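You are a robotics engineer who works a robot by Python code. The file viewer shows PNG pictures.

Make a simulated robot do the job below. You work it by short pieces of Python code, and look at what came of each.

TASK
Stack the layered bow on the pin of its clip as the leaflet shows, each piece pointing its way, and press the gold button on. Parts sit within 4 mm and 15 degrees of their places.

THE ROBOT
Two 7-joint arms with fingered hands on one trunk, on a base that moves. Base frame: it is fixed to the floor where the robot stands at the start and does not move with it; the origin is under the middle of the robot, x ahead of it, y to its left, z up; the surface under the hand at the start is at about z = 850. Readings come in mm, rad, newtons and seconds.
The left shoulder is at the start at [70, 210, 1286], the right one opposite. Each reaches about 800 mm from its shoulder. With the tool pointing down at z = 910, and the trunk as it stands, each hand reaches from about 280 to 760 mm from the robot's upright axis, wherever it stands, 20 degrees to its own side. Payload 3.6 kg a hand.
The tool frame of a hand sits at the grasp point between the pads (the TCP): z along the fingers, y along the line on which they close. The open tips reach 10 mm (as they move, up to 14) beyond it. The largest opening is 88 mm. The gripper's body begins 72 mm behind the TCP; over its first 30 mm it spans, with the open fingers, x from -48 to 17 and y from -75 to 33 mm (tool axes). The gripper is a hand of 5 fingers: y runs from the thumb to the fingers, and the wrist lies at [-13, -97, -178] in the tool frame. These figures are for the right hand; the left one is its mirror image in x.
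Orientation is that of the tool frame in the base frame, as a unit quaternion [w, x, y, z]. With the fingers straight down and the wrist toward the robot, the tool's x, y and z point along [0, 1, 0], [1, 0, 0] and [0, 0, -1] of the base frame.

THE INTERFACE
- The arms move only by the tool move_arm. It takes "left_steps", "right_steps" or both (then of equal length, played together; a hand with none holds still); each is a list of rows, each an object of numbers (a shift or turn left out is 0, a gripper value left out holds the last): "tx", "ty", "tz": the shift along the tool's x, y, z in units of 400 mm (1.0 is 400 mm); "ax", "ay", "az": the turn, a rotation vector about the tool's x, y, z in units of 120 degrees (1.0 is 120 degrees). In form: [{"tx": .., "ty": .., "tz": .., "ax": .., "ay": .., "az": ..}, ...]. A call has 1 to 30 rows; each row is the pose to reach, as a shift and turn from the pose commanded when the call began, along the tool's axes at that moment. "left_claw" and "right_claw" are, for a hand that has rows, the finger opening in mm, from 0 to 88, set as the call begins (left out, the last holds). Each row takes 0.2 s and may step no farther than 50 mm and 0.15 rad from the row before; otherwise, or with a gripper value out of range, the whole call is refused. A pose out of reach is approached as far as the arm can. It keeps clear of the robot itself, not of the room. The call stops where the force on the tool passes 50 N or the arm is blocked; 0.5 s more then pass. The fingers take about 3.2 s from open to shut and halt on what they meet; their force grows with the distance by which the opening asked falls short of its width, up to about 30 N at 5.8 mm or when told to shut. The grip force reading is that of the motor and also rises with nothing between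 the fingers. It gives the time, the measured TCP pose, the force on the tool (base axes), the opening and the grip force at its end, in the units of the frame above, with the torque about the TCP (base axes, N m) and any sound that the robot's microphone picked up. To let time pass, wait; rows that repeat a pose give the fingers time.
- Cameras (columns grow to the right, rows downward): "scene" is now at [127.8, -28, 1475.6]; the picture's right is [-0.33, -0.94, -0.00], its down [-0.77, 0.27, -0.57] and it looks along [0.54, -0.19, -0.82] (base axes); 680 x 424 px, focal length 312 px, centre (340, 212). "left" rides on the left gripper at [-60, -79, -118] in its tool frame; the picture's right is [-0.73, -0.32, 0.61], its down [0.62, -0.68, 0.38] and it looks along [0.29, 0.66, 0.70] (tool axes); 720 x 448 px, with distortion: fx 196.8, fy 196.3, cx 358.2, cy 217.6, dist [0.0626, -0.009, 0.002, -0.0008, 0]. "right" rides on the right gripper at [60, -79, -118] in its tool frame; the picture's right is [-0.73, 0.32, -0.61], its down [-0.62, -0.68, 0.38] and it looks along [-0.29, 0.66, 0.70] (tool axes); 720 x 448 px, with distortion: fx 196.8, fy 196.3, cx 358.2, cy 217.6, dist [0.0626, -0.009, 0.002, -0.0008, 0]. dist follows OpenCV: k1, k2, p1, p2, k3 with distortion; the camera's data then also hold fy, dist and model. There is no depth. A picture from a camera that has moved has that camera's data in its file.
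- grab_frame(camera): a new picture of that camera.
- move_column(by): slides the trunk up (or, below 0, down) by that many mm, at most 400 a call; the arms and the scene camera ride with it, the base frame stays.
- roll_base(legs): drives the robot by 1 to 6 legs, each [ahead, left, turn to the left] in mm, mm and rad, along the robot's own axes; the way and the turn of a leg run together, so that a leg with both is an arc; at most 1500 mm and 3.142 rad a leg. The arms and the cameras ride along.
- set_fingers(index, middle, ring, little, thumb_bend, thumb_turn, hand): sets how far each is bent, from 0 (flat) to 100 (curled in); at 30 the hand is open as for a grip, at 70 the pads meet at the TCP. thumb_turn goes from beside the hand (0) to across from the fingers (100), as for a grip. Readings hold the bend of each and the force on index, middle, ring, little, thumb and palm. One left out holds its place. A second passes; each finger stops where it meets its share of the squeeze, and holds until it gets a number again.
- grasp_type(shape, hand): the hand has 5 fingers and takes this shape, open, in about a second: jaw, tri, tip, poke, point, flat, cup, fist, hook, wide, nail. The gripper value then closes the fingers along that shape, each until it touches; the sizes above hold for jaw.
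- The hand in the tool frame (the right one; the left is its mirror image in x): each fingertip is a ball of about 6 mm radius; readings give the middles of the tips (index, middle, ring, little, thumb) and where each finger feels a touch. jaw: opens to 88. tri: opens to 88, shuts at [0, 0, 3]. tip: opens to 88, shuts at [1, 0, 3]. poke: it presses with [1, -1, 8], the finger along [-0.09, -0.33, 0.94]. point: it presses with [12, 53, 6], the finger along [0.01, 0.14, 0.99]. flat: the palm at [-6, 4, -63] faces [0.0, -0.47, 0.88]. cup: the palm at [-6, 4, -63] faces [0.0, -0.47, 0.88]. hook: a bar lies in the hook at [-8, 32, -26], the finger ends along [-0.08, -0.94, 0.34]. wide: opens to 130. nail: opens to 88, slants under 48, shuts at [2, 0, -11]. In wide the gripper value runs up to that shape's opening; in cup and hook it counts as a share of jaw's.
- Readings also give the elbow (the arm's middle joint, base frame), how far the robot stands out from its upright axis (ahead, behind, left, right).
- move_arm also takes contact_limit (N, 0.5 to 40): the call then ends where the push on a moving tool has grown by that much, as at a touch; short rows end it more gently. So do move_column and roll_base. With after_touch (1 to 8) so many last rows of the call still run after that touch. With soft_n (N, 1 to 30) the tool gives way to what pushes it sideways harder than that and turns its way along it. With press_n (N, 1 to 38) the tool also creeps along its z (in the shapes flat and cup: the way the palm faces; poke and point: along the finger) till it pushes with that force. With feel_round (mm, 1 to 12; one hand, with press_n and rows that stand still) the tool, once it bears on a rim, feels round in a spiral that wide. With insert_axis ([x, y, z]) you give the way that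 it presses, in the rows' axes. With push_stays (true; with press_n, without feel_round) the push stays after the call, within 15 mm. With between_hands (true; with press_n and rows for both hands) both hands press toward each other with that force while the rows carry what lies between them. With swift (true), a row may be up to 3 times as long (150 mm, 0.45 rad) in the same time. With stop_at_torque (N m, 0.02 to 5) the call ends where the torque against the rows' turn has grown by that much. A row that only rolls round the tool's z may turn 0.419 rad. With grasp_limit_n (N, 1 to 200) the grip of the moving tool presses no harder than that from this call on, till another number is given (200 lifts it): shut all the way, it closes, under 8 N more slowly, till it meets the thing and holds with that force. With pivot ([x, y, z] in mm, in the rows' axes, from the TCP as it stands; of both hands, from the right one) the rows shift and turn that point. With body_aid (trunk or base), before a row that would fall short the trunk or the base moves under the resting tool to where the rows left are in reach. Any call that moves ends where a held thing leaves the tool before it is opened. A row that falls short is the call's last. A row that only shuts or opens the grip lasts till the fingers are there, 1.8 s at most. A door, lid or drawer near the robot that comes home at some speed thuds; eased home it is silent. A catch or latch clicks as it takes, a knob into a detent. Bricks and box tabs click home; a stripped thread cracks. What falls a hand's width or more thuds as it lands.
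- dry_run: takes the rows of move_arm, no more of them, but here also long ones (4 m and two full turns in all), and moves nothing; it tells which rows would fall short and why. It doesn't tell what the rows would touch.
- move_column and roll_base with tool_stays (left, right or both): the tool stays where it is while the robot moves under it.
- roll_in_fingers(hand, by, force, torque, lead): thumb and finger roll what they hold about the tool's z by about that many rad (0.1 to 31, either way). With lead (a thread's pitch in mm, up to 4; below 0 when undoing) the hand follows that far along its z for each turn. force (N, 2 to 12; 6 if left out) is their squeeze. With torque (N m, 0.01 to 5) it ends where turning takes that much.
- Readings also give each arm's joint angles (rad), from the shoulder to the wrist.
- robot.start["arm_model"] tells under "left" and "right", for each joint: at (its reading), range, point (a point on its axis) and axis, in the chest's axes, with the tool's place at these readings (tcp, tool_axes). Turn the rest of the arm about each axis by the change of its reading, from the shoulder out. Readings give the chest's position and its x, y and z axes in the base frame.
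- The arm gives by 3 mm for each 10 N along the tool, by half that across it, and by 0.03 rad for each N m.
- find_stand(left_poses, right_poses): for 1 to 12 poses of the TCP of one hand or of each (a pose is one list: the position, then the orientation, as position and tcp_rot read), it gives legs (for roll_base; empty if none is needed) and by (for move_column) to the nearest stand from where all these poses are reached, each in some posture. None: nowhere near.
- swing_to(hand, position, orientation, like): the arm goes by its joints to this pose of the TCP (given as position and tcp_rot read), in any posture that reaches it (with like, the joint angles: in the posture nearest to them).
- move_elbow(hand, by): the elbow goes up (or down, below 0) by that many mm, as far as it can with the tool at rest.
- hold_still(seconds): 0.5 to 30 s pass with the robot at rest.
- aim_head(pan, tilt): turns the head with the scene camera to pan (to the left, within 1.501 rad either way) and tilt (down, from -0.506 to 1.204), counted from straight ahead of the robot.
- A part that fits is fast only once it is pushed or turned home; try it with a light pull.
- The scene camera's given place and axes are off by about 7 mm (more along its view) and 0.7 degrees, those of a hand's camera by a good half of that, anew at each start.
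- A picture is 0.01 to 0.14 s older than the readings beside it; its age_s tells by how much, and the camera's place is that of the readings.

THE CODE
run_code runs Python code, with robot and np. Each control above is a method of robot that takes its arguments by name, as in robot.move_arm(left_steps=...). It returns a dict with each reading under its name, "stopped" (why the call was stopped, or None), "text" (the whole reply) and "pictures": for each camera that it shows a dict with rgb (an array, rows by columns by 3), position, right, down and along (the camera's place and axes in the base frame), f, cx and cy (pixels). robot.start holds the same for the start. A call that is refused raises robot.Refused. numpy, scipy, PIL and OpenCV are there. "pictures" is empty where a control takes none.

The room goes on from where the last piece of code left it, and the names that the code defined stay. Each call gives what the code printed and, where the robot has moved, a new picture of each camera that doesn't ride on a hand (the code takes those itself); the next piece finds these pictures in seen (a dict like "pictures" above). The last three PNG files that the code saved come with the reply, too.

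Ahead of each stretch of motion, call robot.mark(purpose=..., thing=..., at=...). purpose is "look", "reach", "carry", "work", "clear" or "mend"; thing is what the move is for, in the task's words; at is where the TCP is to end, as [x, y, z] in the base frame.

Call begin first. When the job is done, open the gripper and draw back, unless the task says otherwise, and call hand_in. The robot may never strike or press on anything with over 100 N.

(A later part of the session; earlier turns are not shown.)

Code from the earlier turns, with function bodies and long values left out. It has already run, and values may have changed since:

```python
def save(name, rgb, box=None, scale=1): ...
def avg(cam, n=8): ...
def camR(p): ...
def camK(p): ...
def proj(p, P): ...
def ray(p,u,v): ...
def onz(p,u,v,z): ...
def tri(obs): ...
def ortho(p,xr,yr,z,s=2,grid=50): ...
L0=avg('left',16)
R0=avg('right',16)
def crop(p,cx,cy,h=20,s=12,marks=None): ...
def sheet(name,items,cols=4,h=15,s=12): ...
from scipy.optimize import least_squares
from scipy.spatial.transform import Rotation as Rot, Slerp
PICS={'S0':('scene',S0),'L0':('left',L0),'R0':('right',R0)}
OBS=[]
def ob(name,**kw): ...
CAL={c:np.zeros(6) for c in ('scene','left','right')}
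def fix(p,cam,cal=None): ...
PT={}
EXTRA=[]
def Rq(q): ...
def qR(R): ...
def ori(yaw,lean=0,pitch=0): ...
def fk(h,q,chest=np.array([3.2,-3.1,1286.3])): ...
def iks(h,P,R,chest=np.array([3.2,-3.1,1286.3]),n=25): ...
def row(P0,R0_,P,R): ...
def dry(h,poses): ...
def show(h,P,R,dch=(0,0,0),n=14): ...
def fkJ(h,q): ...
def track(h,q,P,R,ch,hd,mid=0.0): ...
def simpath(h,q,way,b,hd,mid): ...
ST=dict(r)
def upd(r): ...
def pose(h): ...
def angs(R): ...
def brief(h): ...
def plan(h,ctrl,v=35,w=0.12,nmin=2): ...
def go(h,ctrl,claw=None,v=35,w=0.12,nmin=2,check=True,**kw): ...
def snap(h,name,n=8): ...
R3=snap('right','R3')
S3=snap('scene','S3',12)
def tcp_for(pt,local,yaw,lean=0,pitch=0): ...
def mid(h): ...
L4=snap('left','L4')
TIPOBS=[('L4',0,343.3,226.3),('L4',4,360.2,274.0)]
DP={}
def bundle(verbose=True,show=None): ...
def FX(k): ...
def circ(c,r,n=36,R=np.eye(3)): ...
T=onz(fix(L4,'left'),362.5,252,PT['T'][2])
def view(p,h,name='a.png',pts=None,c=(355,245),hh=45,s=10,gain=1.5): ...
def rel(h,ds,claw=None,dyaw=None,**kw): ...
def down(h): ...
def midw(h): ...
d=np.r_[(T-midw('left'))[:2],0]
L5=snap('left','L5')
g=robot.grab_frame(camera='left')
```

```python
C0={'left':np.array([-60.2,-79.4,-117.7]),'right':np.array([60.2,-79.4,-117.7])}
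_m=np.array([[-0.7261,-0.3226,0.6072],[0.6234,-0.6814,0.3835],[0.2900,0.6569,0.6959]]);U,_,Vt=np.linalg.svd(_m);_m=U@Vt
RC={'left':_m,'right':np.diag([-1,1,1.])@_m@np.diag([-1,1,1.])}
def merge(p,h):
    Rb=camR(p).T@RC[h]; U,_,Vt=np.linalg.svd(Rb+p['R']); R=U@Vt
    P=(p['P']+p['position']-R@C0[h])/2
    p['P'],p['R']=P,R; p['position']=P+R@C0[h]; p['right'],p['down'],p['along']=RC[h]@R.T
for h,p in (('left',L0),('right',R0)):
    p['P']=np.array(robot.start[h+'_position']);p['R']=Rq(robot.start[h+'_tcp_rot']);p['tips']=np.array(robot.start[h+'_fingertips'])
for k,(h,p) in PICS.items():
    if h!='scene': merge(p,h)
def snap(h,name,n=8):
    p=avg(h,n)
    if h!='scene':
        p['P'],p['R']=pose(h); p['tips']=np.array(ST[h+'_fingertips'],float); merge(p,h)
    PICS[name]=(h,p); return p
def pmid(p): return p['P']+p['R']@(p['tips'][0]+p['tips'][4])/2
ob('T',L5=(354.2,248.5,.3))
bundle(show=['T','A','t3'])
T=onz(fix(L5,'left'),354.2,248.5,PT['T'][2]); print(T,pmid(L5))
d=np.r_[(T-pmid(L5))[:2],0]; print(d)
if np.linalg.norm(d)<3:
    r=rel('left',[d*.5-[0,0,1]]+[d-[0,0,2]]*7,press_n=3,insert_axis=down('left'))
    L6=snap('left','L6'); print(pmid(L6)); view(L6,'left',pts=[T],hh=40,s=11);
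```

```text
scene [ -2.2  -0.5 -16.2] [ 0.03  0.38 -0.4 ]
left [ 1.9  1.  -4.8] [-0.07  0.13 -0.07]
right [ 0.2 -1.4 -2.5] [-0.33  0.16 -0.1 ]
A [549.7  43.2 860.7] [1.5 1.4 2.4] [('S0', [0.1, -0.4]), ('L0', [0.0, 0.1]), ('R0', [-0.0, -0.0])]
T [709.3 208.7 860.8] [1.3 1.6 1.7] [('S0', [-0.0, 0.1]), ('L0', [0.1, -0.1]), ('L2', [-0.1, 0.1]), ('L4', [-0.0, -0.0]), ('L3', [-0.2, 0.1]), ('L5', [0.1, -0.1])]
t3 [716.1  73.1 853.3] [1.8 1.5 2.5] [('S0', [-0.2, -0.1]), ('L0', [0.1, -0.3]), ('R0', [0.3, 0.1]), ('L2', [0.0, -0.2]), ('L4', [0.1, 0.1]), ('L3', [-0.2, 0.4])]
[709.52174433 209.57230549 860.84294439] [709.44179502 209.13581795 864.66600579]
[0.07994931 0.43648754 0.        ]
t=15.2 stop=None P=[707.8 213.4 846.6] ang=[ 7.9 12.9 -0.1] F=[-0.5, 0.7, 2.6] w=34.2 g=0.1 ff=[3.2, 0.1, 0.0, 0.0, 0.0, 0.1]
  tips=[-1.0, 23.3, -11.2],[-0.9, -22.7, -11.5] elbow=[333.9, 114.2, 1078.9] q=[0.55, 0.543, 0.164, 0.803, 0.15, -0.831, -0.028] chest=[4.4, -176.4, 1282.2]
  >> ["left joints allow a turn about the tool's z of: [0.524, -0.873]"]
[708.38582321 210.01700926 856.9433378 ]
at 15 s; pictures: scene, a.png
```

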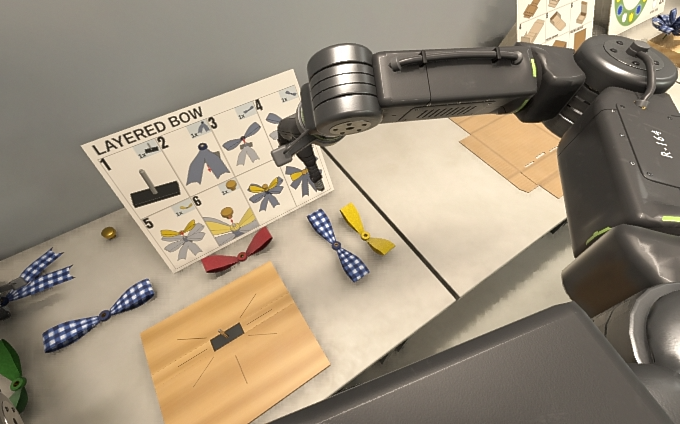

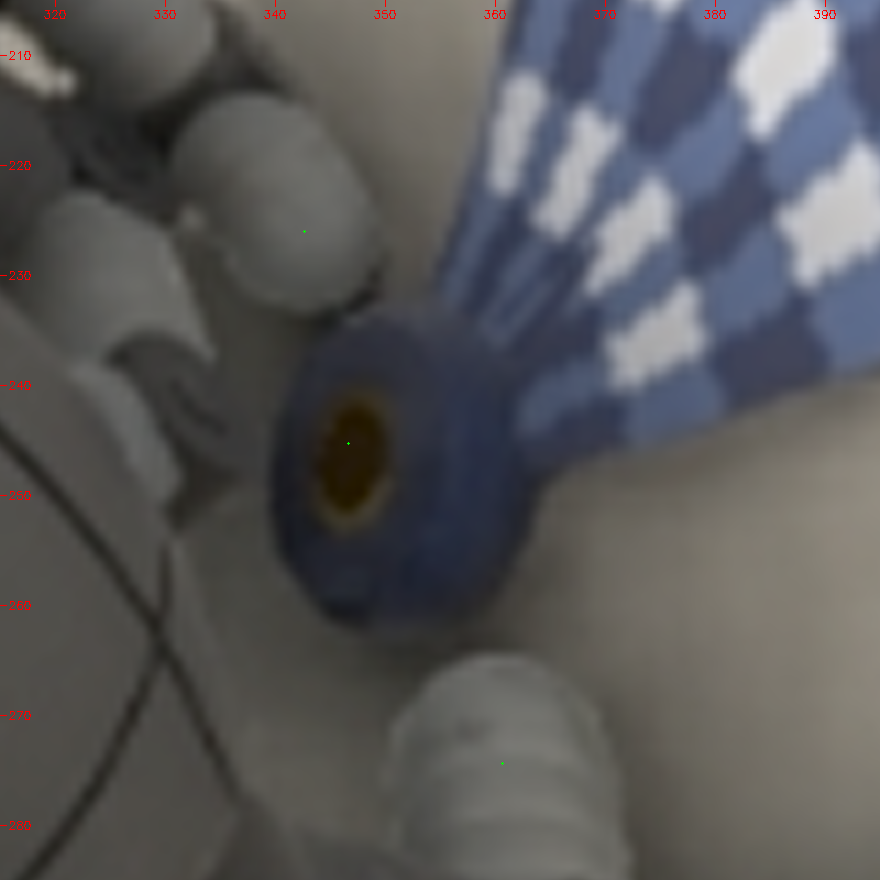

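```python
r=rel('left',[[0,0,0]]*6,claw=0,press_n=3,insert_axis=down('left'),grasp_limit_n=5)
L7=snap('left','L7'); print(pmid(L7)); view(L7,'left',pts=[T],hh=40,s=11);
save('b.png',L7['rgb'],None,2)
```

```text
t=17.6 stop=None P=[708.1 213.3 847. ] ang=[ 7.8 12.7  0.1] F=[0.8, 0.7, 3.5] w=16.8 g=4.9 ff=[7.2, 0.0, 0.0, 0.0, 4.1, 0.0]
  tips=[-2.2, 13.7, -10.9],[-2.1, -15.9, -10.9] elbow=[333.9, 114.2, 1078.9] q=[0.552, 0.545, 0.164, 0.801, 0.152, -0.833, -0.03] chest=[4.6, -176.6, 1282.2]
  >> ["left joints allow a turn about the tool's z of: [0.524, -0.873]"]
[707.44472859 208.61985103 856.54708593]
at 18 s; pictures: scene, a.png, b.png
```

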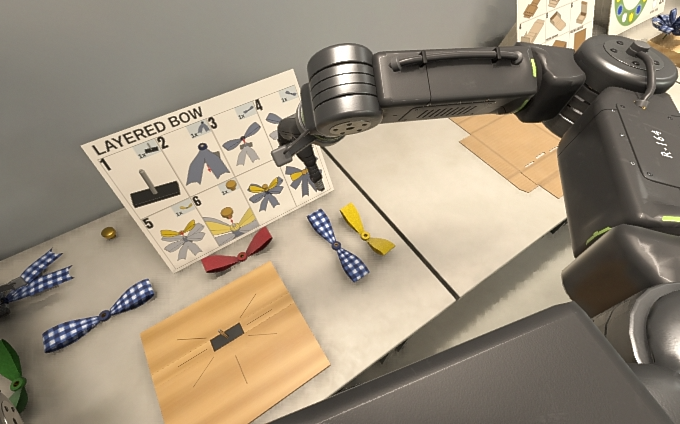

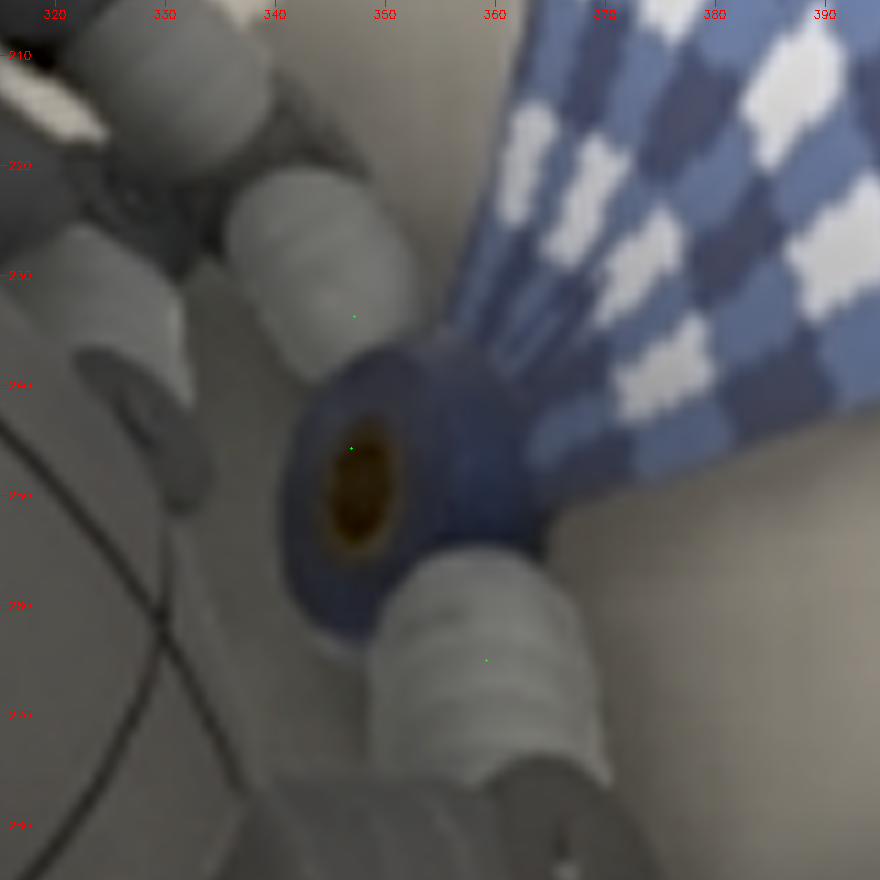

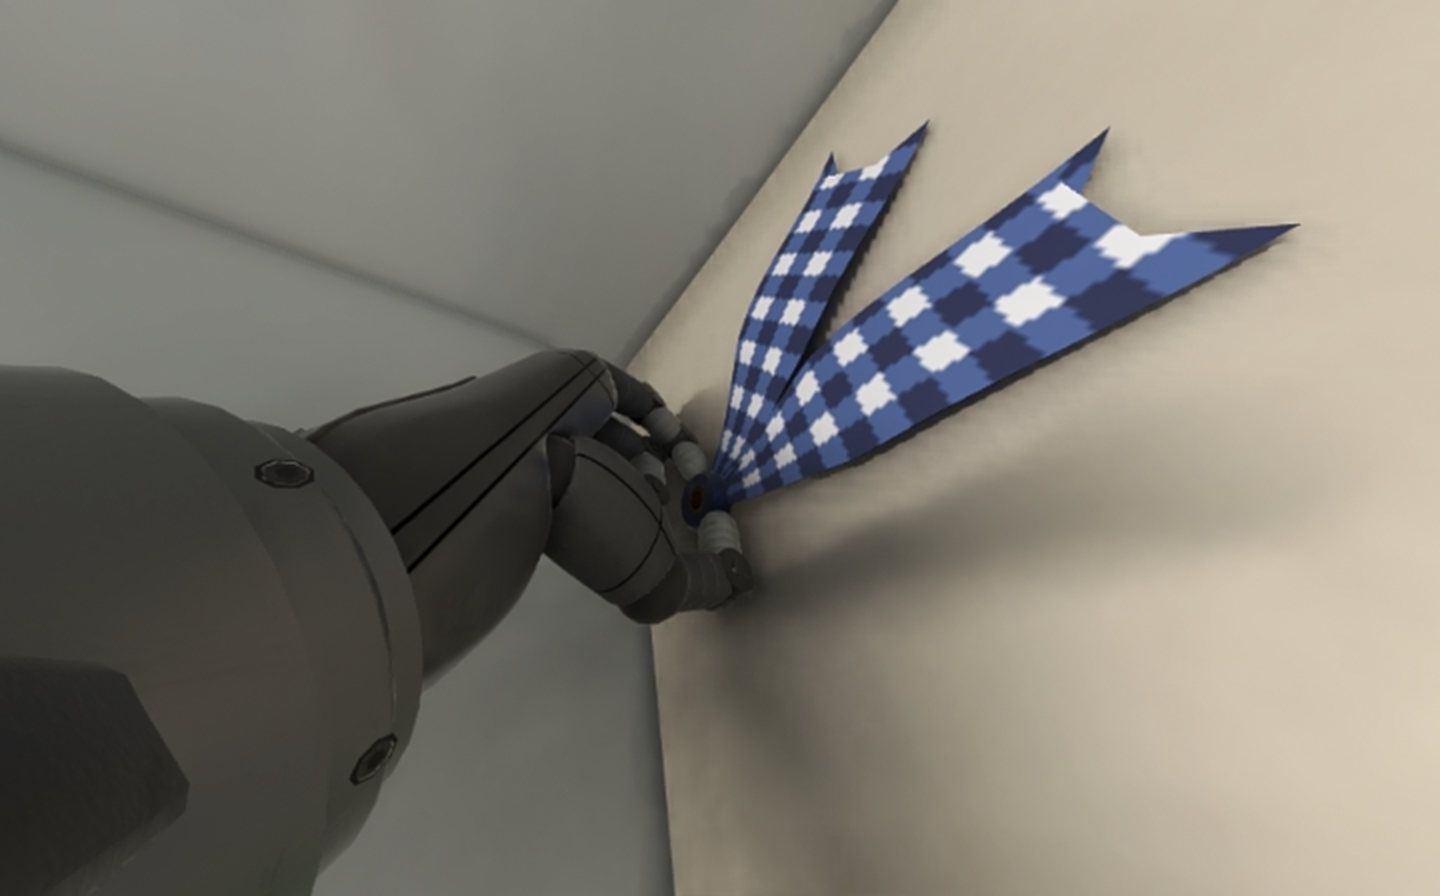

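```python
robot.mark(purpose='carry',thing='tails piece',at=[361,-139,915])
r=rel('left',[[0,0,4],[0,0,12],[0,-1,20],[-2,-4,30],[-6,-9,40]])
L8=snap('left','L8'); print(pmid(L8)); view(L8,'left',hh=40,s=11);
save('b.png',L8['rgb'],None,2)
save('c.png',np.hstack([crop(S3,227,337,22,16),crop(R3,22,235,22,16)]))
```

```text
t=19.2 stop=None P=[702.1 201.3 886.1] ang=[ 7.8 12.9  0.3] F=[0.5, 1.1, -0.1] w=17.0 g=2.9 ff=[3.6, 0.0, 0.1, 0.0, 3.3, 0.0]
  tips=[-1.7, 14.1, -10.1],[-2.1, -16.0, -11.4] elbow=[317.4, 119.7, 1066.9] q=[0.48, 0.552, 0.185, 1.042, 0.154, -1.014, 0.007] chest=[4.9, -176.4, 1282.2]
  >> ["left joints allow a turn about the tool's z of: [0.873, -1.222]"]
[701.57276284 197.73257666 896.21028043]
at 19 s; pictures: scene, a.png, b.png, c.png
```

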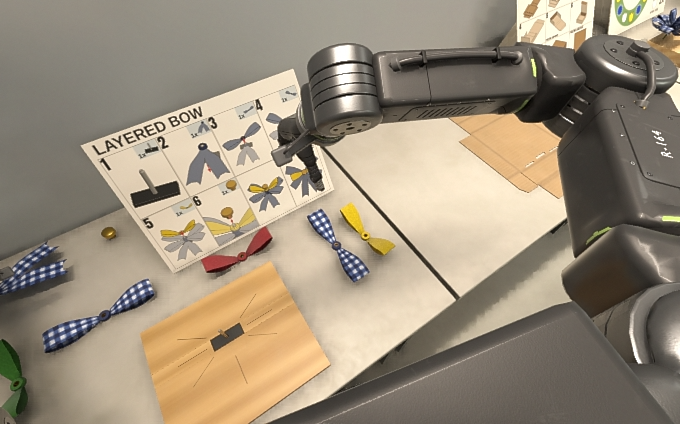

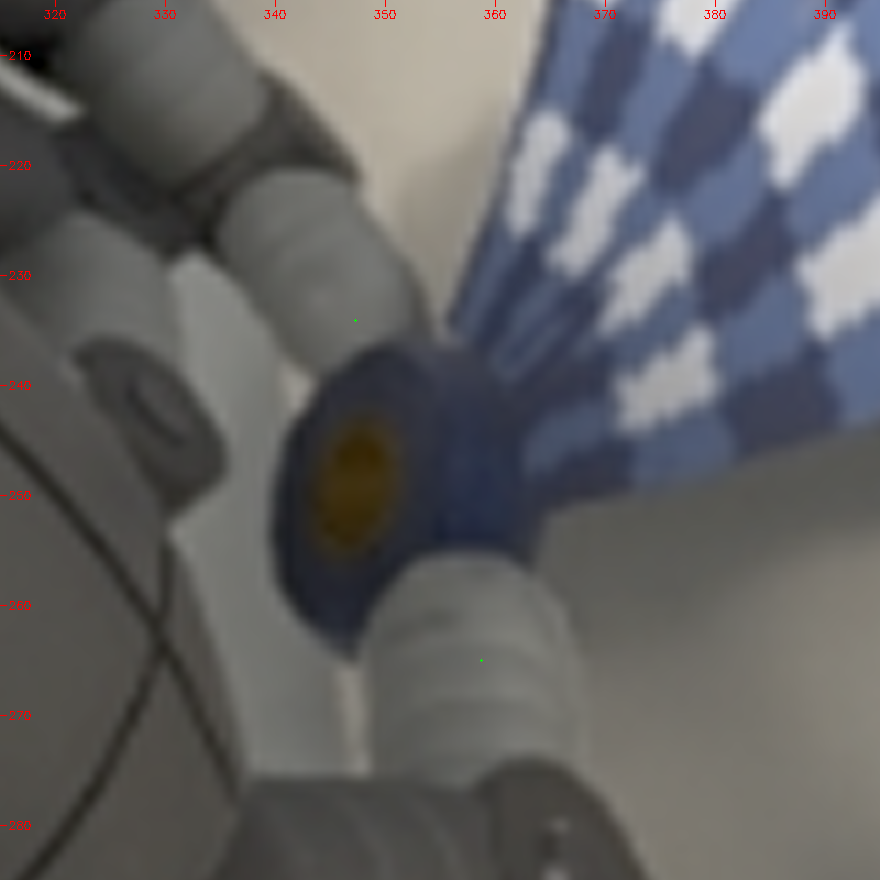

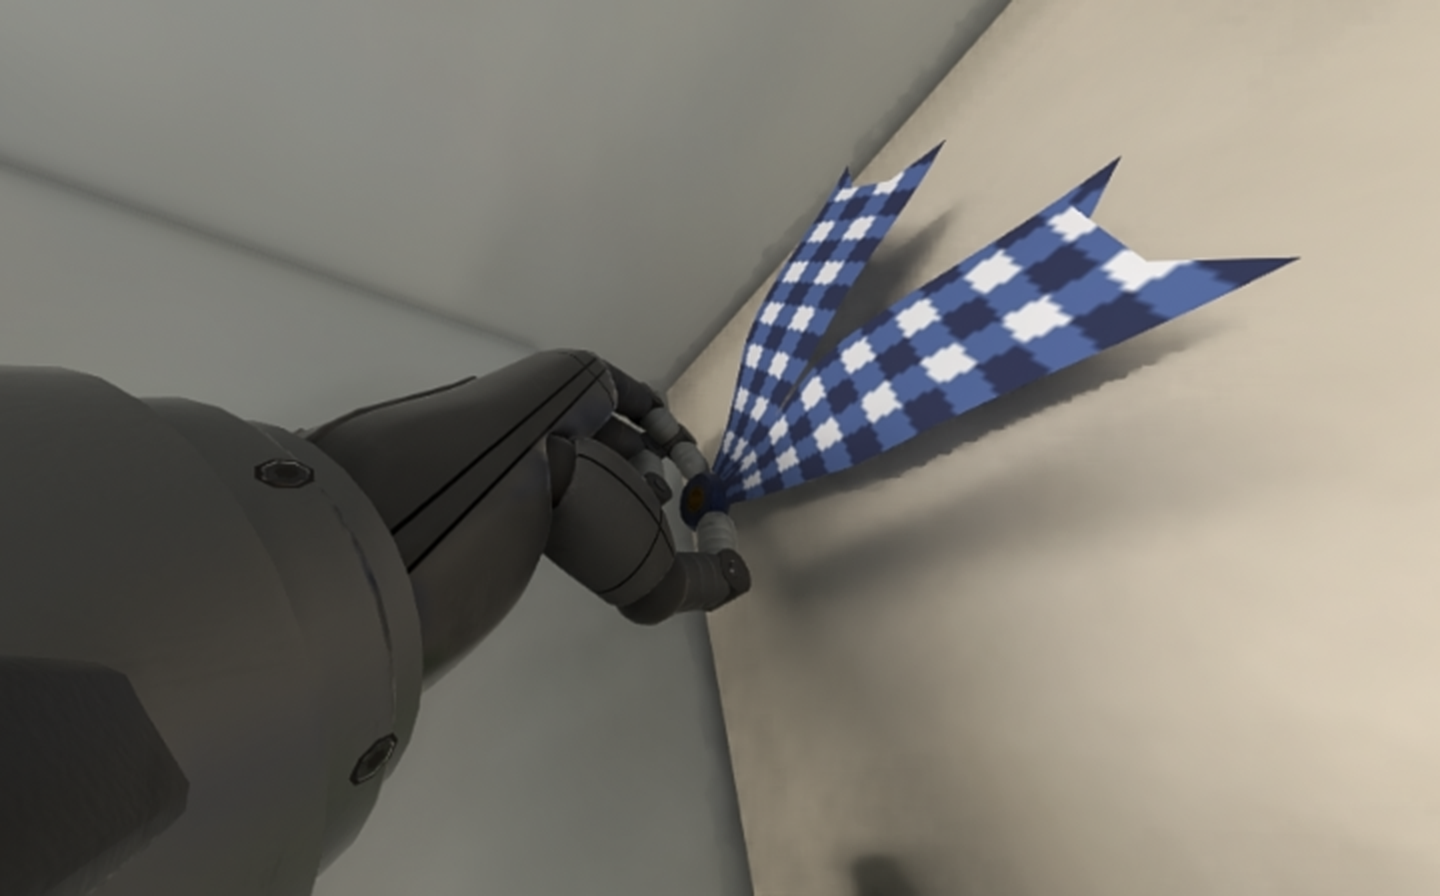

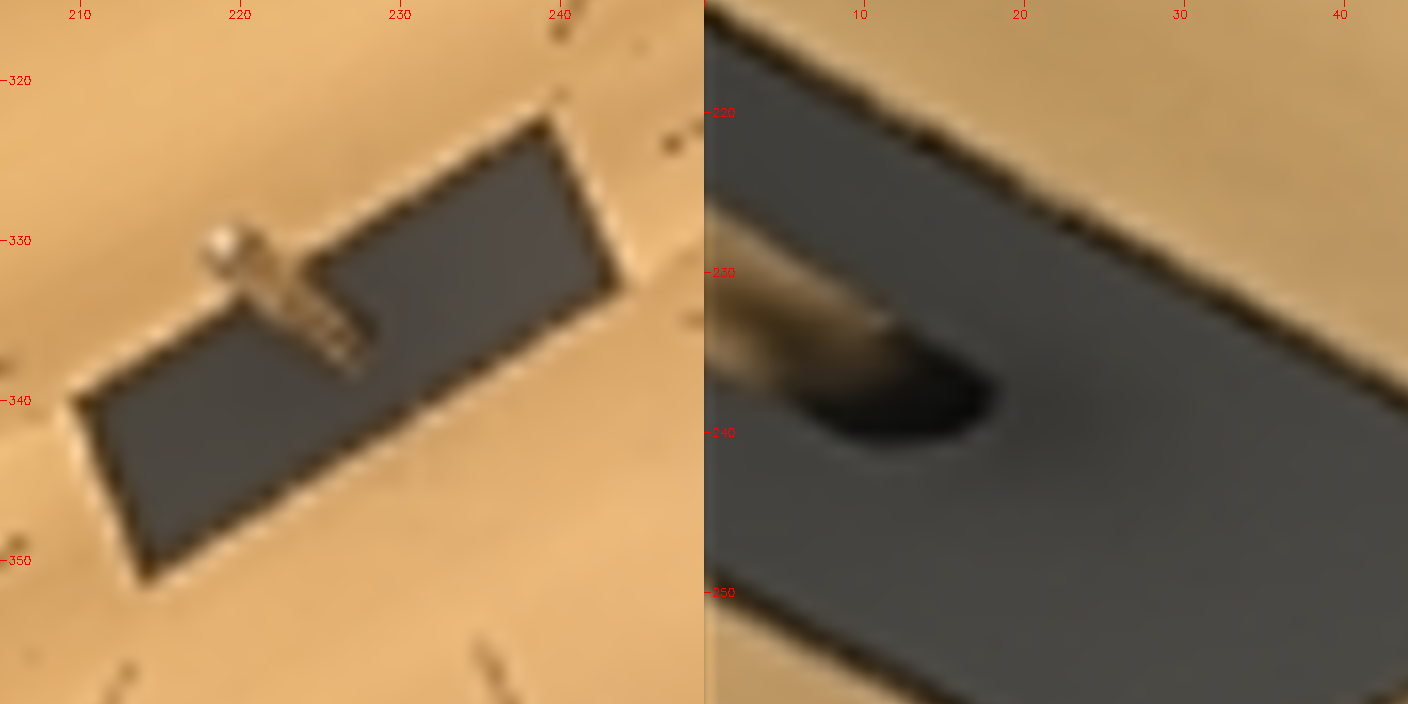

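```python
ob('T',L6=(346.9,246.4,.3))
ob('cFL',S0=(341.5,275.7,.6),S3=(209.2,339.9,.6));ob('cNL',S0=(344.8,286.6,.6),S3=(213.9,351.9,.6))
ob('cFR',S3=(239.3,322.1,.6));ob('cNR',S3=(244.1,333.1,.6))
ob('pinb',S0=(357.5,268.8,.6),S3=(219.6,330.8,.6))   # centre of the pin's round end
EXTRA.append(lambda P,c:np.array([P[n][2]-P['cFR'][2] for n in ('cFL','cNL')])/0.3)
EXTRA.append(lambda P,c:(P['pinb']-np.mean([P[n] for n in ('cFL','cNL','cFR','cNR')],0))[:2]/0.3)
EXTRA.append(lambda P,c:(P['T'][2]-859)/1.5)
bundle(show=['T','A','t1','t2','t3','t4','pinb','cFL','cNL','cFR','cNR'])
sheet('a.png',[(L8,423,83),(L8,473,70),(L8,560,78),(L8,650,129),(L7,416,76),(L7,464,60),(L7,554,63),(L7,650,112)])
```

```text
scene [ -2.7  -0.5 -17.4] [ 0.06  0.44 -0.42]
left [ 2.1  0.9 -3.9] [ 0.02  0.18 -0.16]
right [ 0.4 -1.  -2.5] [-0.32  0.17 -0.08]
A [550.   43.8 859.3] [1.3 1.3 2. ] [('S0', [0.1, -0.4]), ('L0', [0.0, 0.1]), ('R0', [0.0, -0.0])]
T [709.6 209.7 859.9] [1.  1.3 1.2] [('S0', [-0.1, 0.1]), ('L0', [-0.0, -0.0]), ('L2', [-0.2, 0.2]), ('L4', [-0.0, 0.0]), ('L3', [-0.2, 0.2]), ('L5', [0.1, 0.0]), ('L6', [0.1, -0.2])]
cFL [ 374.5 -108.9  864. ] [2.  1.6 2.4] [('S0', [0.0, -0.0]), ('S3', [0.0, 0.0])]
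cFR [ 370.3 -169.3  864. ] [1.8 1.5 2.4] [('S0', [0.2, -0.1]), ('R0', [0.0, 0.0]), ('S3', [-0.2, 0.1])]
cNL [ 349.2 -107.2  864. ] [2.  1.6 2.4] [('S0', [0.0, -0.0]), ('S3', [-0.0, 0.0])]
cNR [ 345.9 -168.   864. ] [1.8 1.6 2.4] [('S0', [0.0, -0.0]), ('R0', [-0.1, -0.1]), ('S3', [0.1, -0.1])]
pinb [ 360.  -138.4  906.6] [1.8 1.5 3.1] [('S0', [0.0, 0.1]), ('S3', [-0.1, -0.0])]
t1 [794.4 103.9 852.6] [2.6 1.4 2.4] [('S0', [-0.1, 0.1]), ('L0', [-0.2, -0.1]), ('R0', [0.0, 0.2]), ('L2', [-0.2, 0.1]), ('L4', [0.1, -0.1]), ('L3', [0.1, 0.1])]
t2 [763.1  84.5 852. ] [2.2 1.3 2.3] [('S0', [0.4, -0.4]), ('L0', [0.1, 0.0]), ('R0', [-0.2, -0.2]), ('L2', [0.0, -0.3]), ('L4', [-0.3, 0.1]), ('L3', [0.4, 0.0])]
t3 [716.7  73.7 851.9] [1.7 1.3 2.2] [('S0', [-0.2, -0.0]), ('L0', [0.1, -0.3]), ('R0', [0.2, 0.1]), ('L2', [0.1, -0.2]), ('L4', [0.1, 0.1]), ('L3', [-0.2, 0.4])]
t4 [679.3  76.7 851.4] [1.4 1.3 2.2] [('S0', [0.6, 0.5]), ('L0', [-0.3, 0.0]), ('R0', [-0.3, -0.4]), ('L2', [0.3, -0.4]), ('L4', [-0.0, 0.3]), ('L3', [-0.1, -0.1])]
at 19 s; pictures: a.png
```

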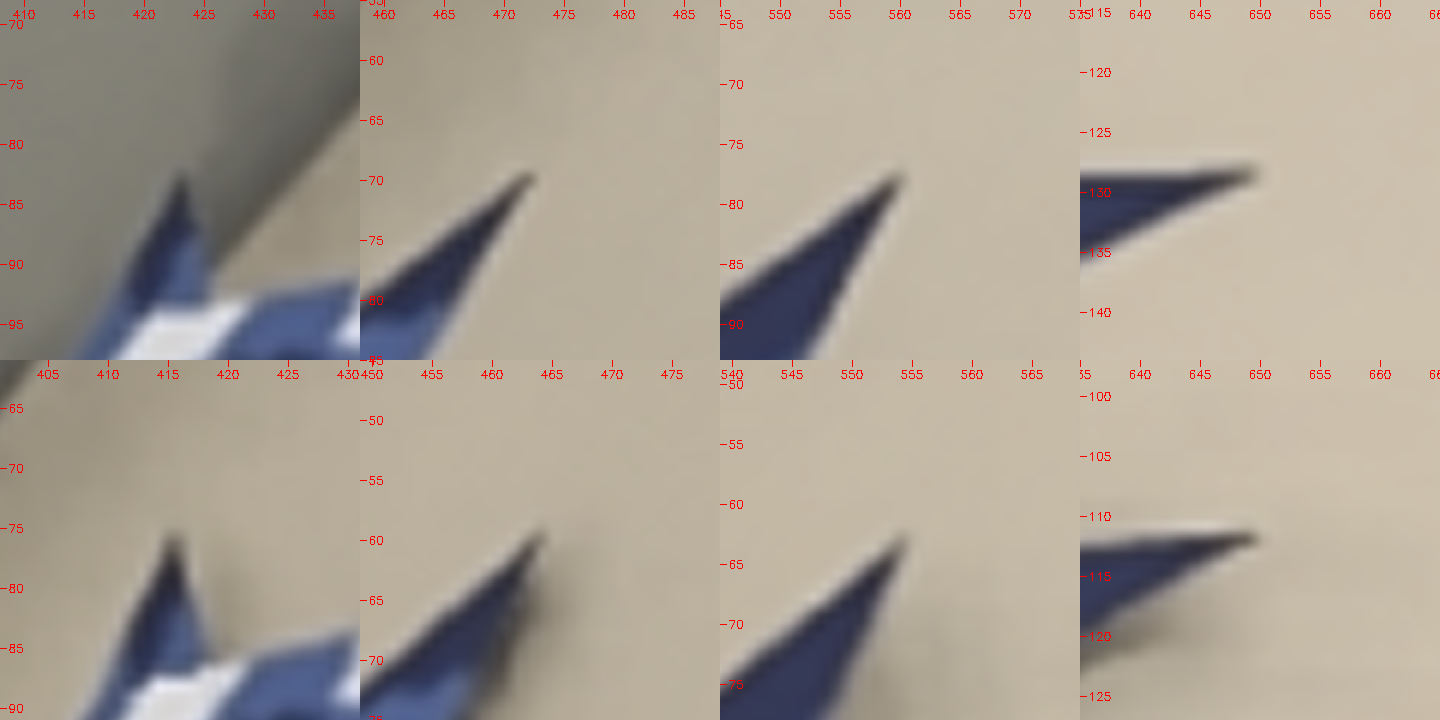

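```python
tm=np.mean([PT[n] for n in ('t1','t2','t3','t4')],0)-PT['T']; a0=np.arctan2(tm[1],tm[0]); print('tail dir',np.degrees(a0))
MT=np.array([PT[n]-PT['T'] for n in ('T','t1','t2','t3','t4')])@Rot.from_euler('z',a0).as_matrix(); print(MT.round(1))
def pnp(p,h,M,uv,x0,prior=None):
    F=fix(p,h)
    def f(x):
        r=(proj(F,x[:3]+M@Rot.from_euler('ZYX',x[3:],degrees=True).as_matrix().T)-uv).ravel()
        r[:2]*=3
        return r if prior is None else np.r_[r,(x[:3]-prior)/1.5]
    s=least_squares(f,x0); print('pose',s.x.round(1),'res',s.fun.round(1),' hole-mid',(s.x[:3]-pmid(p)).round(1)); return s.x
x7=pnp(L7,'left',MT,np.array([(347.8,249.2),(415.6,75),(464.6,59),(554.8,62.2),(650.6,111.7)]),np.r_[PT['T'],-77,0,0])
x8=pnp(L8,'left',MT,np.array([(347.3,249.1),(423.2,81.9),(472.8,69),(560.6,76.9),(650.5,128.4)]),np.r_[pmid(L8),-77,0,0])
def inhand(p,x): return p['R'].T@(x[:3]-p['P']), p['R'].T@Rot.from_euler('ZYX',x[3:],degrees=True).as_matrix()
hl,Rl=inhand(L8,x8); print(hl)
BA=-3.3
Rt=Rot.from_euler('z',180+BA,degrees=True).as_matrix()@Rl.T; at=angs(Rt); print(at)
PIN=PT['pinb'].copy()
Pt=np.r_[PIN[:2],932]-Rt@hl
ctrl=[[660,150,935,-5,at[1],0],[470,-80,950,-60,at[1],at[2]],[*Pt,*at]]
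rows,W=plan('left',ctrl,v=34,w=0.11); print(len(rows)); print(robot.dry_run(left_steps=rows)['text'])
for m in (0,0.05):
    q=np.array(ST['left_joint angles']);o=[]
    for w_ in W:
        q,e,err=track('left',q,w_[:3],ori(*w_[3:]),np.array(ST['chest position']),-17.3,m);o.append((int(e[1]),int(e[2]),int(err)))
    print(o,q.round(2))
```

```text
tail dir -77.0514384368196
[[  0.    0.    0. ]
 [122.1  58.9  -7.3]
 [134.   24.1  -8. ]
 [134.1 -23.6  -8. ]
 [122.8 -59.4  -8.5]]
pose [ 7.076e+02  2.112e+02  8.592e+02 -7.690e+01 -7.000e-01 -1.300e+00] res [-0.   0.2  0.2 -0.3  0.2 -0.1  0.2  0.3 -0.3 -0.3]  hole-mid [0.2 2.6 2.6]
pose [702.1 200.5 898.9 -78.1   2.3  -2.7] res [ 0.  -0.   0.3 -0.2 -0.3  0.  -0.2  0.2  0.2 -0.1]  hole-mid [0.6 2.8 2.7]
[  1.3124936   -0.01901326 -12.76634103]
[-96.92482597  10.77013813  -2.65454541]
19
every row is in reach
left fingertips at the last pose, as now bent (base frame): [[356.0, -151.0, 927.0], [360.0, -134.0, 962.0], [373.0, -132.0, 971.0], [382.0, -132.0, 977.0], [359.0, -121.0, 927.0]]
[(121, 1061, 0), (127, 1052, 0), (133, 1042, 0), (139, 1035, 0), (143, 1029, 0), (147, 1025, 0), (150, 1022, 0), (152, 1020, 0), (155, 1019, 0), (157, 1018, 0), (161, 1019, 0), (164, 1020, 0), (167, 1021, 0), (170, 1023, 0), (173, 1024, 0), (175, 1026, 0), (176, 1027, 0), (177, 1027, 0), (177, 1027, 0)] [-0.21  0.62 -0.22  2.31  0.95 -1.28 -0.88]
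[(122, 1061, 0), (128, 1053, 0), (138, 1044, 0), (147, 1039, 0), (158, 1037, 0), (169, 1039, 0), (180, 1042, 0), (190, 1047, 0), (199, 1052, 0), (208, 1059, 0), (215, 1066, 0), (222, 1072, 0), (226, 1078, 0), (230, 1082, 0), (231, 1086, 0), (232, 1088, 0), (230, 1088, 0), (229, 1089, 0), (229, 1090, 0)] [-0.03  0.95 -0.53  2.31  0.99 -0.97 -0.65]
at 19 s; pictures: scene
```

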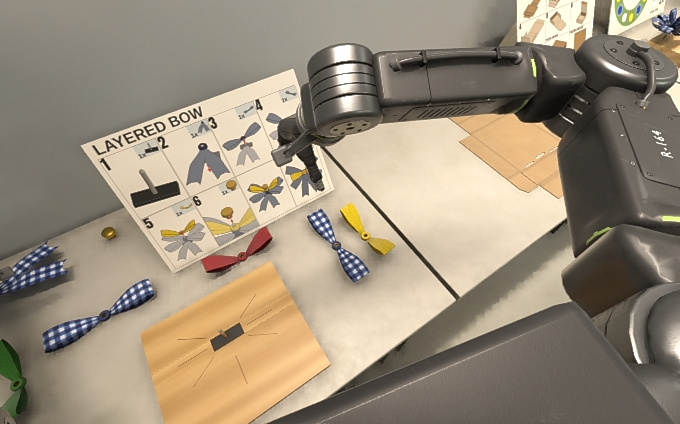

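```python
ctrl=[[640,165,935,-12,at[1],0],[440,-40,948,-68,at[1],at[2]],[*Pt,*at]]
rows,W=plan('left',ctrl,v=34,w=0.11)
cl=min(np.linalg.norm((w_[:3]+(hl+MT@Rl.T)@ori(*w_[3:]).T)[:,:2]-[575,-110],axis=1).min() for w_ in W); print('clear',cl)
robot.mark(purpose='carry',thing='tails piece',at=Pt.round().tolist())
if cl>40:
    r=go('left',ctrl,v=34,w=0.11,grasp_limit_n=6)
    L9=snap('left','L9'); S9=snap('scene','S9'); print(pmid(L9)); view(L9,'left',pts=[PIN,np.r_[PIN[:2],864]],c=(375,255),hh=55,s=9);
    save('b.png',L9['rgb'],None,2)
```

```text
clear 63.009201574294536
t=24.0 stop=None P=[ 363.1 -138.   916.7] ang=[-96.9  10.8  -2.5] F=[-0.7, 0.3, -0.8] w=17.9 g=3.0 ff=[3.5, 0.1, 0.0, 0.0, 3.4, 0.0]
  tips=[-1.7, 14.7, -11.3],[-0.8, -16.2, -12.1] elbow=[173.3, 196.8, 1044.4] q=[-0.187, 0.717, -0.281, 2.307, 0.969, -1.18, -0.826] chest=[3.6, -176.5, 1283.5]
[ 359.21382202 -136.89491384  927.68601359]
at 24 s; pictures: scene, a.png, b.png
```

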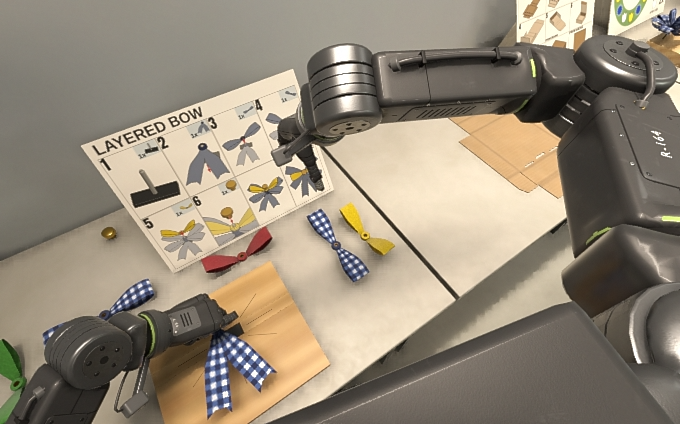

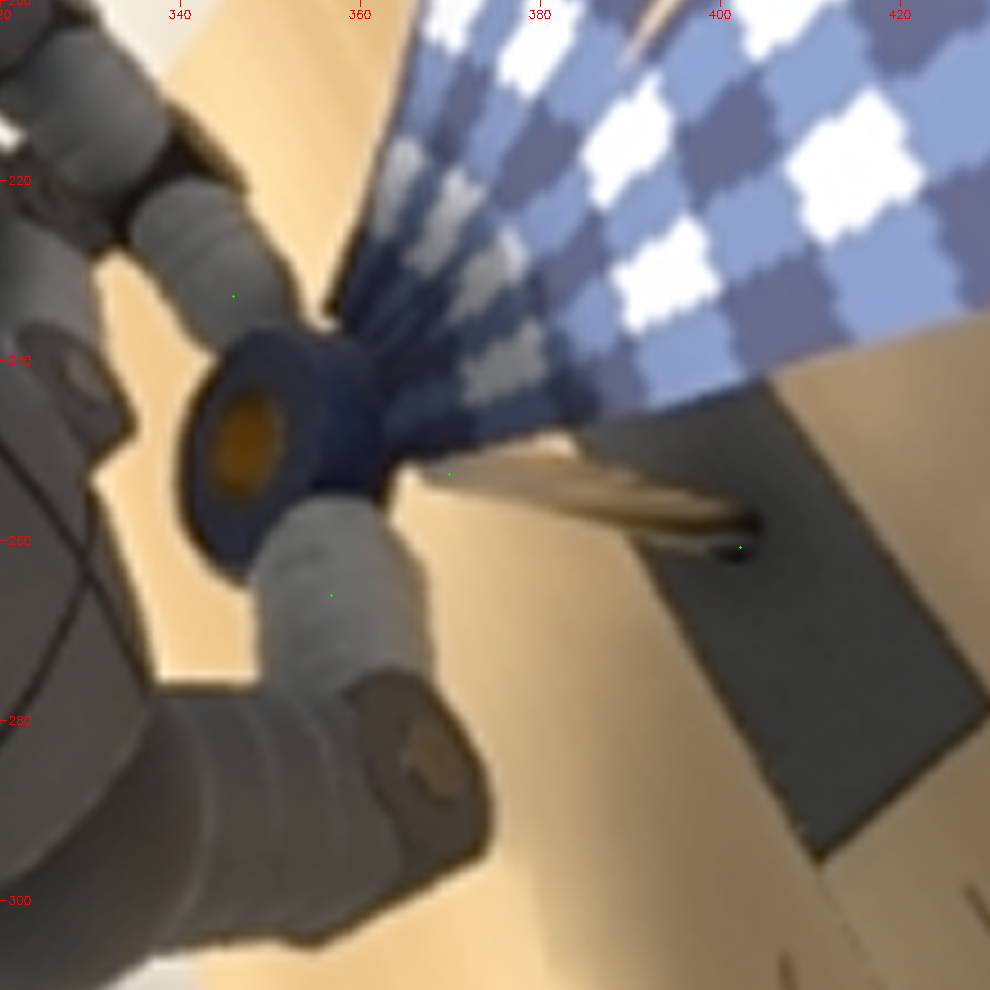

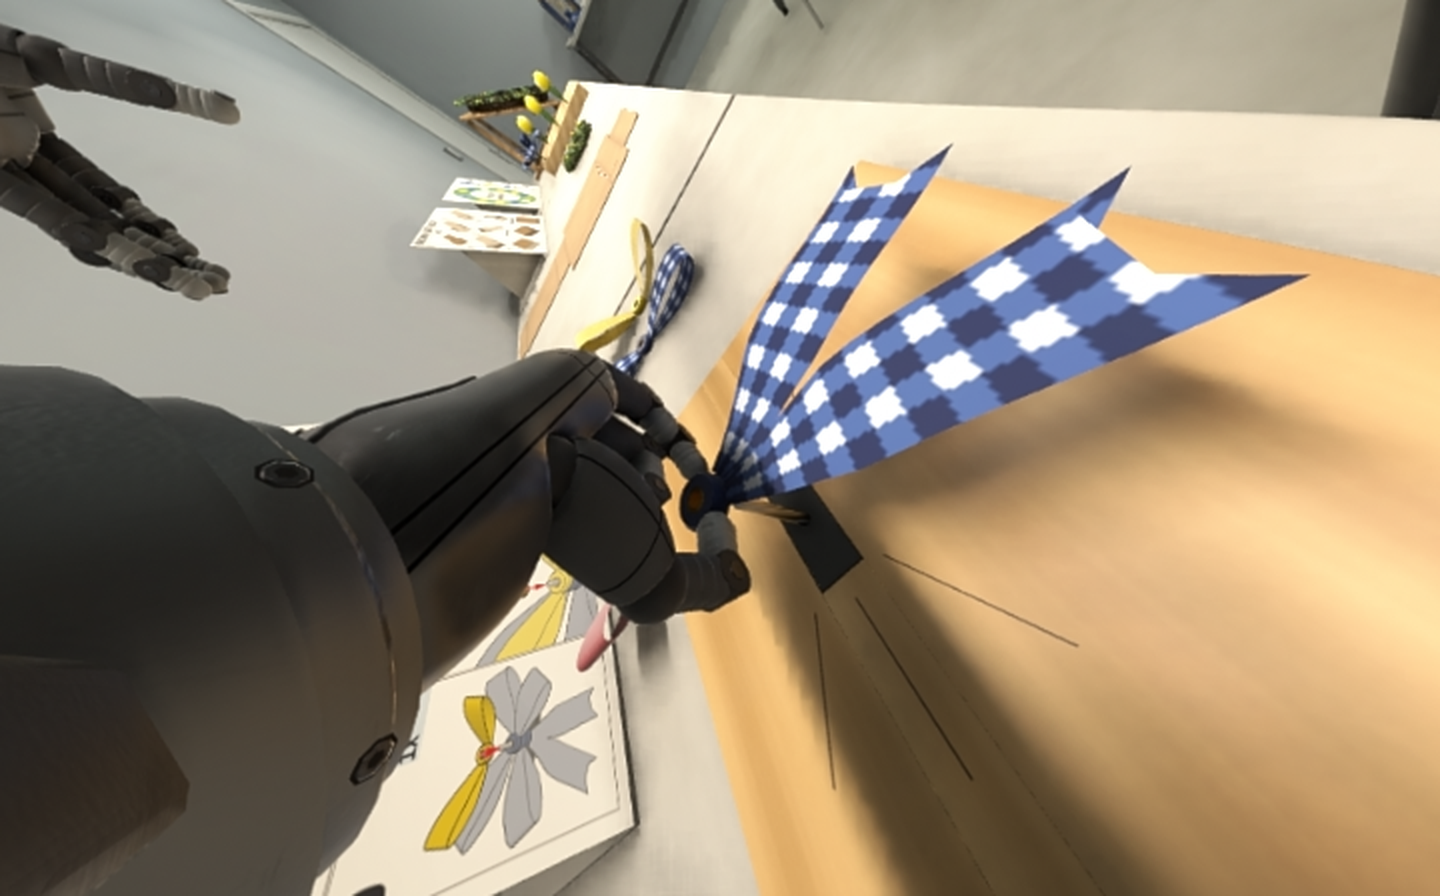

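```python
L9g=dict(L9);L9g['rgb']=(255*(L9['rgb']/255.)**(1/1.5)).astype(np.uint8)
sheet('a.png',[(L9g,347,249),(L9g,375,253),(L9g,398,259),(L9g,420,287),(L9,426,83),(L9,476,72),(L9,565,83),(L9,654,137),(L9g,443,278),(L9g,539,323),(L9g,417,394),(L9g,486,390)])
F=fix(L9,'left')
E={n:onz(F,*uv,864) for n,uv in dict(e1=(539,322.5),e2=(417,394),e3=(486,389.5)).items()}
sheet('b.png',[(PICS[k][1],*proj(FX(k),e)[0].round().astype(int)) for k in ('S0','S3') for e in E.values()],cols=3)
```

```text
at 24 s; pictures: a.png, b.png
```

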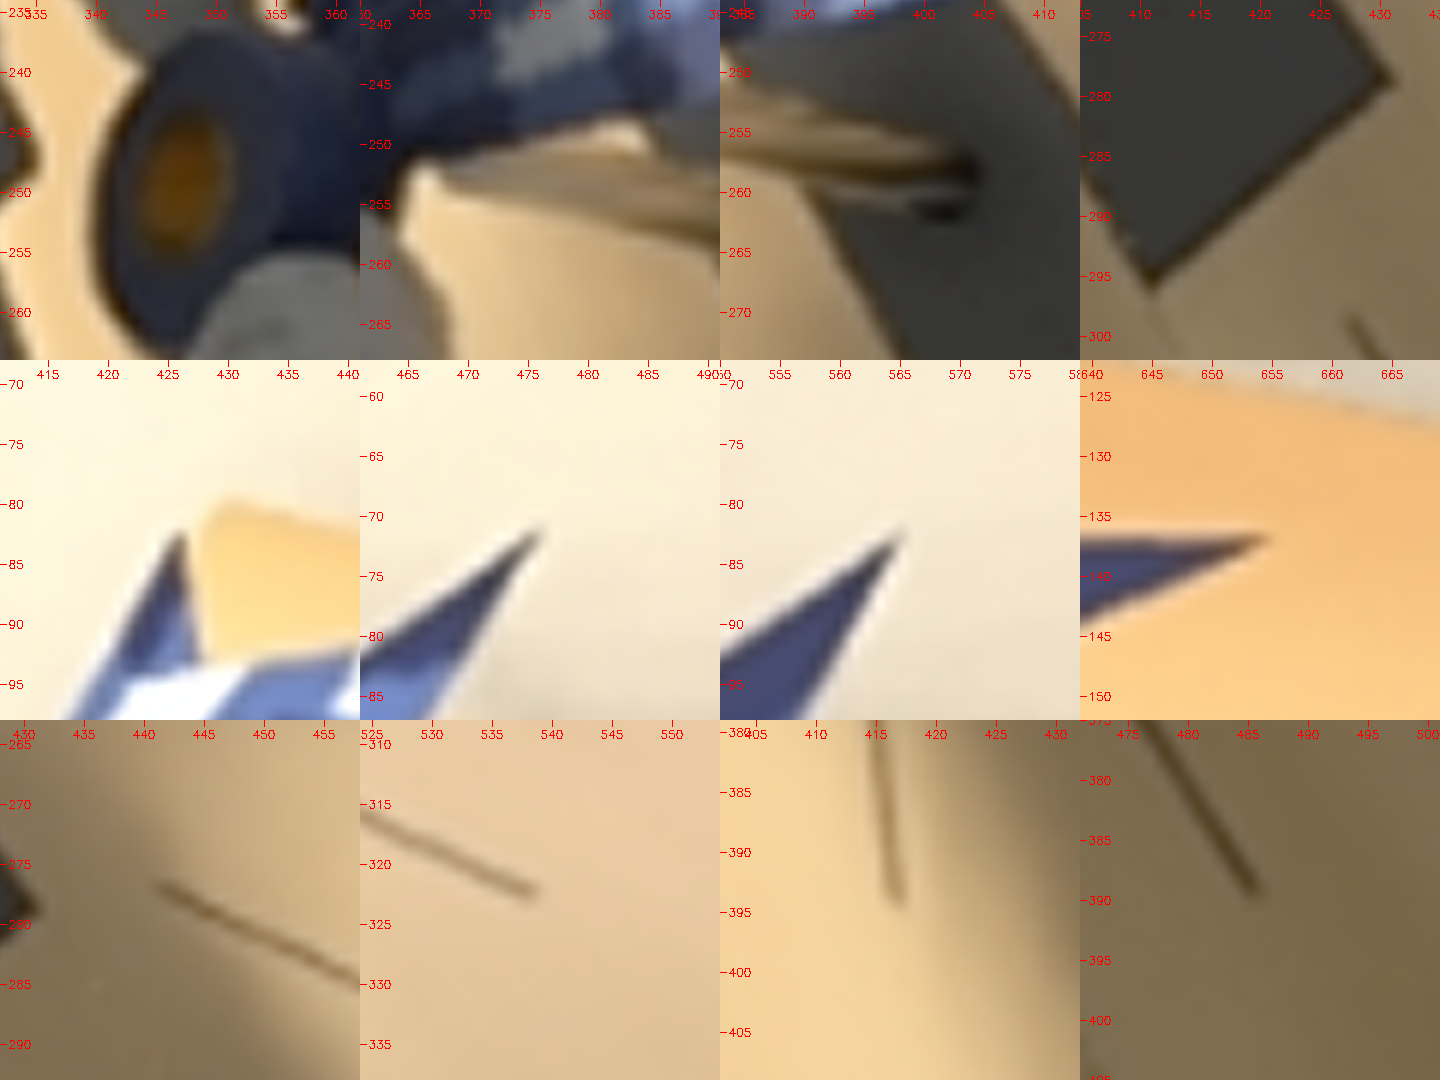

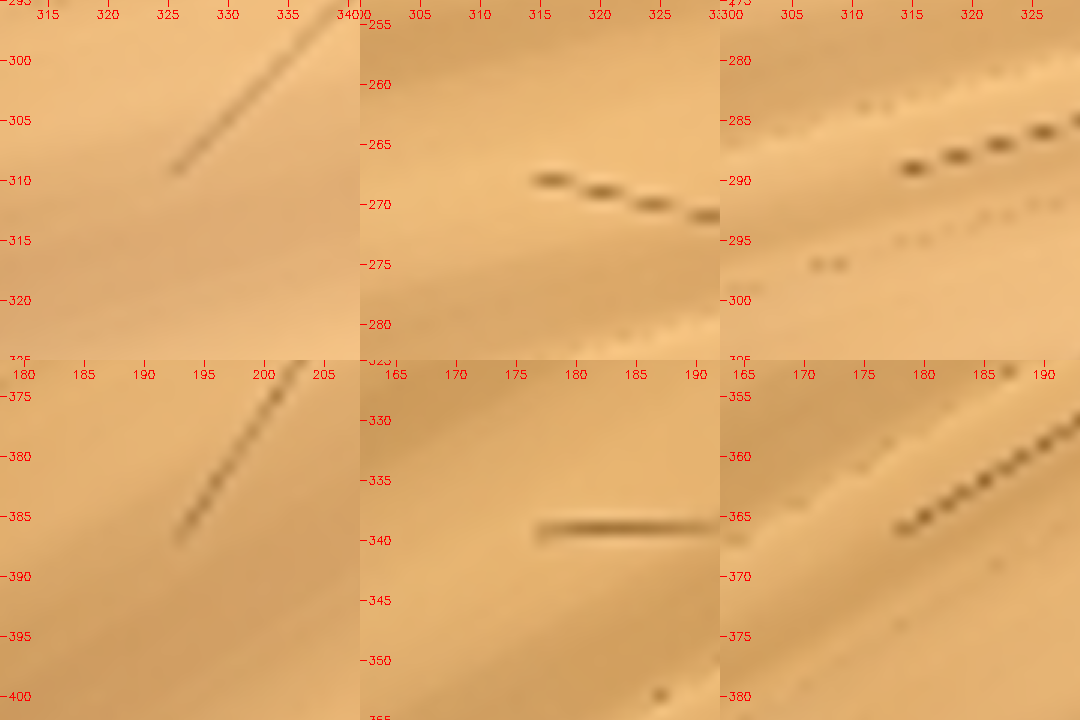

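```python
ob('cFL',L9=(410.9,296.3,.5));ob('cNL',L9=(431.3,278.7,.5))
ob('e1',L9=(538.8,322.6,.6),S0=(325.4,309.4,.7),S3=(192.6,387.4,.7))
ob('e2',L9=(416.8,394.5,.6),S0=(314.3,267.6,1),S3=(176.6,339.3,.7))
ob('e3',L9=(485.9,389.7,.6),S0=(313.5,289.4,1),S3=(177.5,366.4,.7))
ob('bNR',L9=(429.2,79.2,.8),S0=(449,328,.7))
ob('pin0',L9=(402.2,259.7,.5),R0=(14.2,237.7,1))
EXTRA.append(lambda P,c:np.array([P[n][2]-P['cFR'][2] for n in ('e1','e2','e3','bNR','pin0')])/0.4)
EXTRA.append(lambda P,c:(P['pinb']-P['pin0'])[:2]/0.1)
bundle(show=['T','A','B','Y','pinb','pin0','cFL','cNL','cFR','cNR','e1','e2','e3','bNR'])
for n in ('e1','e2','e3'): d=PT[n]-PT['pin0']; print(n,np.linalg.norm(d).round(1),np.degrees(np.arctan2(d[1],d[0])).round(1))
F=fix(L9,'left')
p0=onz(F,402.2,259.7,PT['pin0'][2]); print('pin foot',p0)
for z in (896,906,908,910,912): print(z,proj(F,[p0[0],p0[1],z]).round(1))
x9=pnp(L9,'left',MT,np.array([(347.3,249.2),(426.2,81.6),(476.4,70.8),(565.5,81.8),(655.2,136.9)]),np.r_[pmid(L9),177,0,0])
```

```text
scene [ -2.5  -0.5 -18.7] [ 0.07  0.4  -0.41]
left [ 2.2  0.9 -4.4] [ 0.05  0.17 -0.25]
right [ 0.8 -0.5 -3.6] [-0.29  0.14 -0.07]
A [549.5  43.6 859.4] [1.  0.7 1.6] [('S0', [0.1, -0.4]), ('L0', [0.0, 0.1]), ('R0', [0.0, -0.1])]
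B [ 395.6 -425.1  859.4] [1.8 2.1 1.6] [('S0', [-0.1, 0.1]), ('R0', [0.1, 0.0])]
T [709.4 209.5 860. ] [0.9 1.  1. ] [('S0', [-0.1, 0.1]), ('L0', [-0.0, -0.0]), ('L2', [-0.1, 0.2]), ('L4', [0.0, 0.0]), ('L3', [-0.2, 0.2]), ('L5', [0.1, 0.0]), ('L6', [0.1, -0.2])]
Y [ 374.9 -495.   859.4] [1.9 2.6 1.7] [('S0', [0.2, 0.1]), ('R0', [-0.0, -0.1])]
bNR [ 200.9 -268.8  864.6] [1.4 2.1 1.5] [('L9', [0.1, 0.2]), ('S0', [0.2, 0.1])]
cFL [ 372.9 -109.3  864.5] [1.  1.  1.5] [('S0', [0.2, 0.2]), ('S3', [0.2, 0.2]), ('L9', [-0.1, 0.2])]
cFR [ 369.5 -169.7  864.5] [1.1 1.2 1.5] [('S0', [0.2, -0.1]), ('R0', [-0.1, -0.1]), ('S3', [-0.2, -0.0])]
cNL [ 348.4 -107.6  864.5] [0.9 1.  1.5] [('S0', [0.1, -0.1]), ('S3', [-0.0, -0.1]), ('L9', [0.1, 0.1])]
cNR [ 345.1 -168.4  864.4] [1.1 1.2 1.6] [('S0', [0.0, -0.1]), ('R0', [-0.1, -0.2]), ('S3', [0.1, -0.2])]
e1 [316.6 -53.8 864.5] [0.8 0.9 1.5] [('L9', [0.0, -0.1]), ('S0', [-0.3, -0.0]), ('S3', [0.0, -0.2])]
e2 [411.5 -59.8 864.5] [1.2 0.8 1.5] [('L9', [-0.0, 0.0]), ('S0', [0.0, -0.1]), ('S3', [0.1, 0.1])]
e3 [364.8 -44.1 864.5] [0.9 0.8 1.5] [('L9', [-0.0, -0.0]), ('S0', [0.1, -0.2]), ('S3', [-0.1, 0.2])]
pin0 [ 359.  -138.6  864.6] [1.  1.  1.5] [('L9', [0.0, -0.2]), ('R0', [0.3, 1.1])]
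pinb [ 359.  -138.6  907. ] [1.  1.  2.5] [('S0', [-0.0, 0.1]), ('S3', [-0.1, 0.0])]
e1 94.8 116.6
e2 94.7 56.3
e3 94.7 86.5
pin foot [ 359.09070074 -138.51344388  864.59003951]
896 [[379.2 253.8]]
906 [[370.8 251.7]]
908 [[369.  251.3]]
910 [[367.3 250.8]]
912 [[365.5 250.4]]
pose [ 3.611e+02 -1.371e+02  9.298e+02  1.759e+02  1.100e+00  5.000e-01] res [-0.   0.1  0.1  0.   0.1 -0.2  0.   0.2 -0.1 -0.1]  hole-mid [ 1.9 -0.2  2.1]
at 24 s; pictures: none, as the robot has not moved
```

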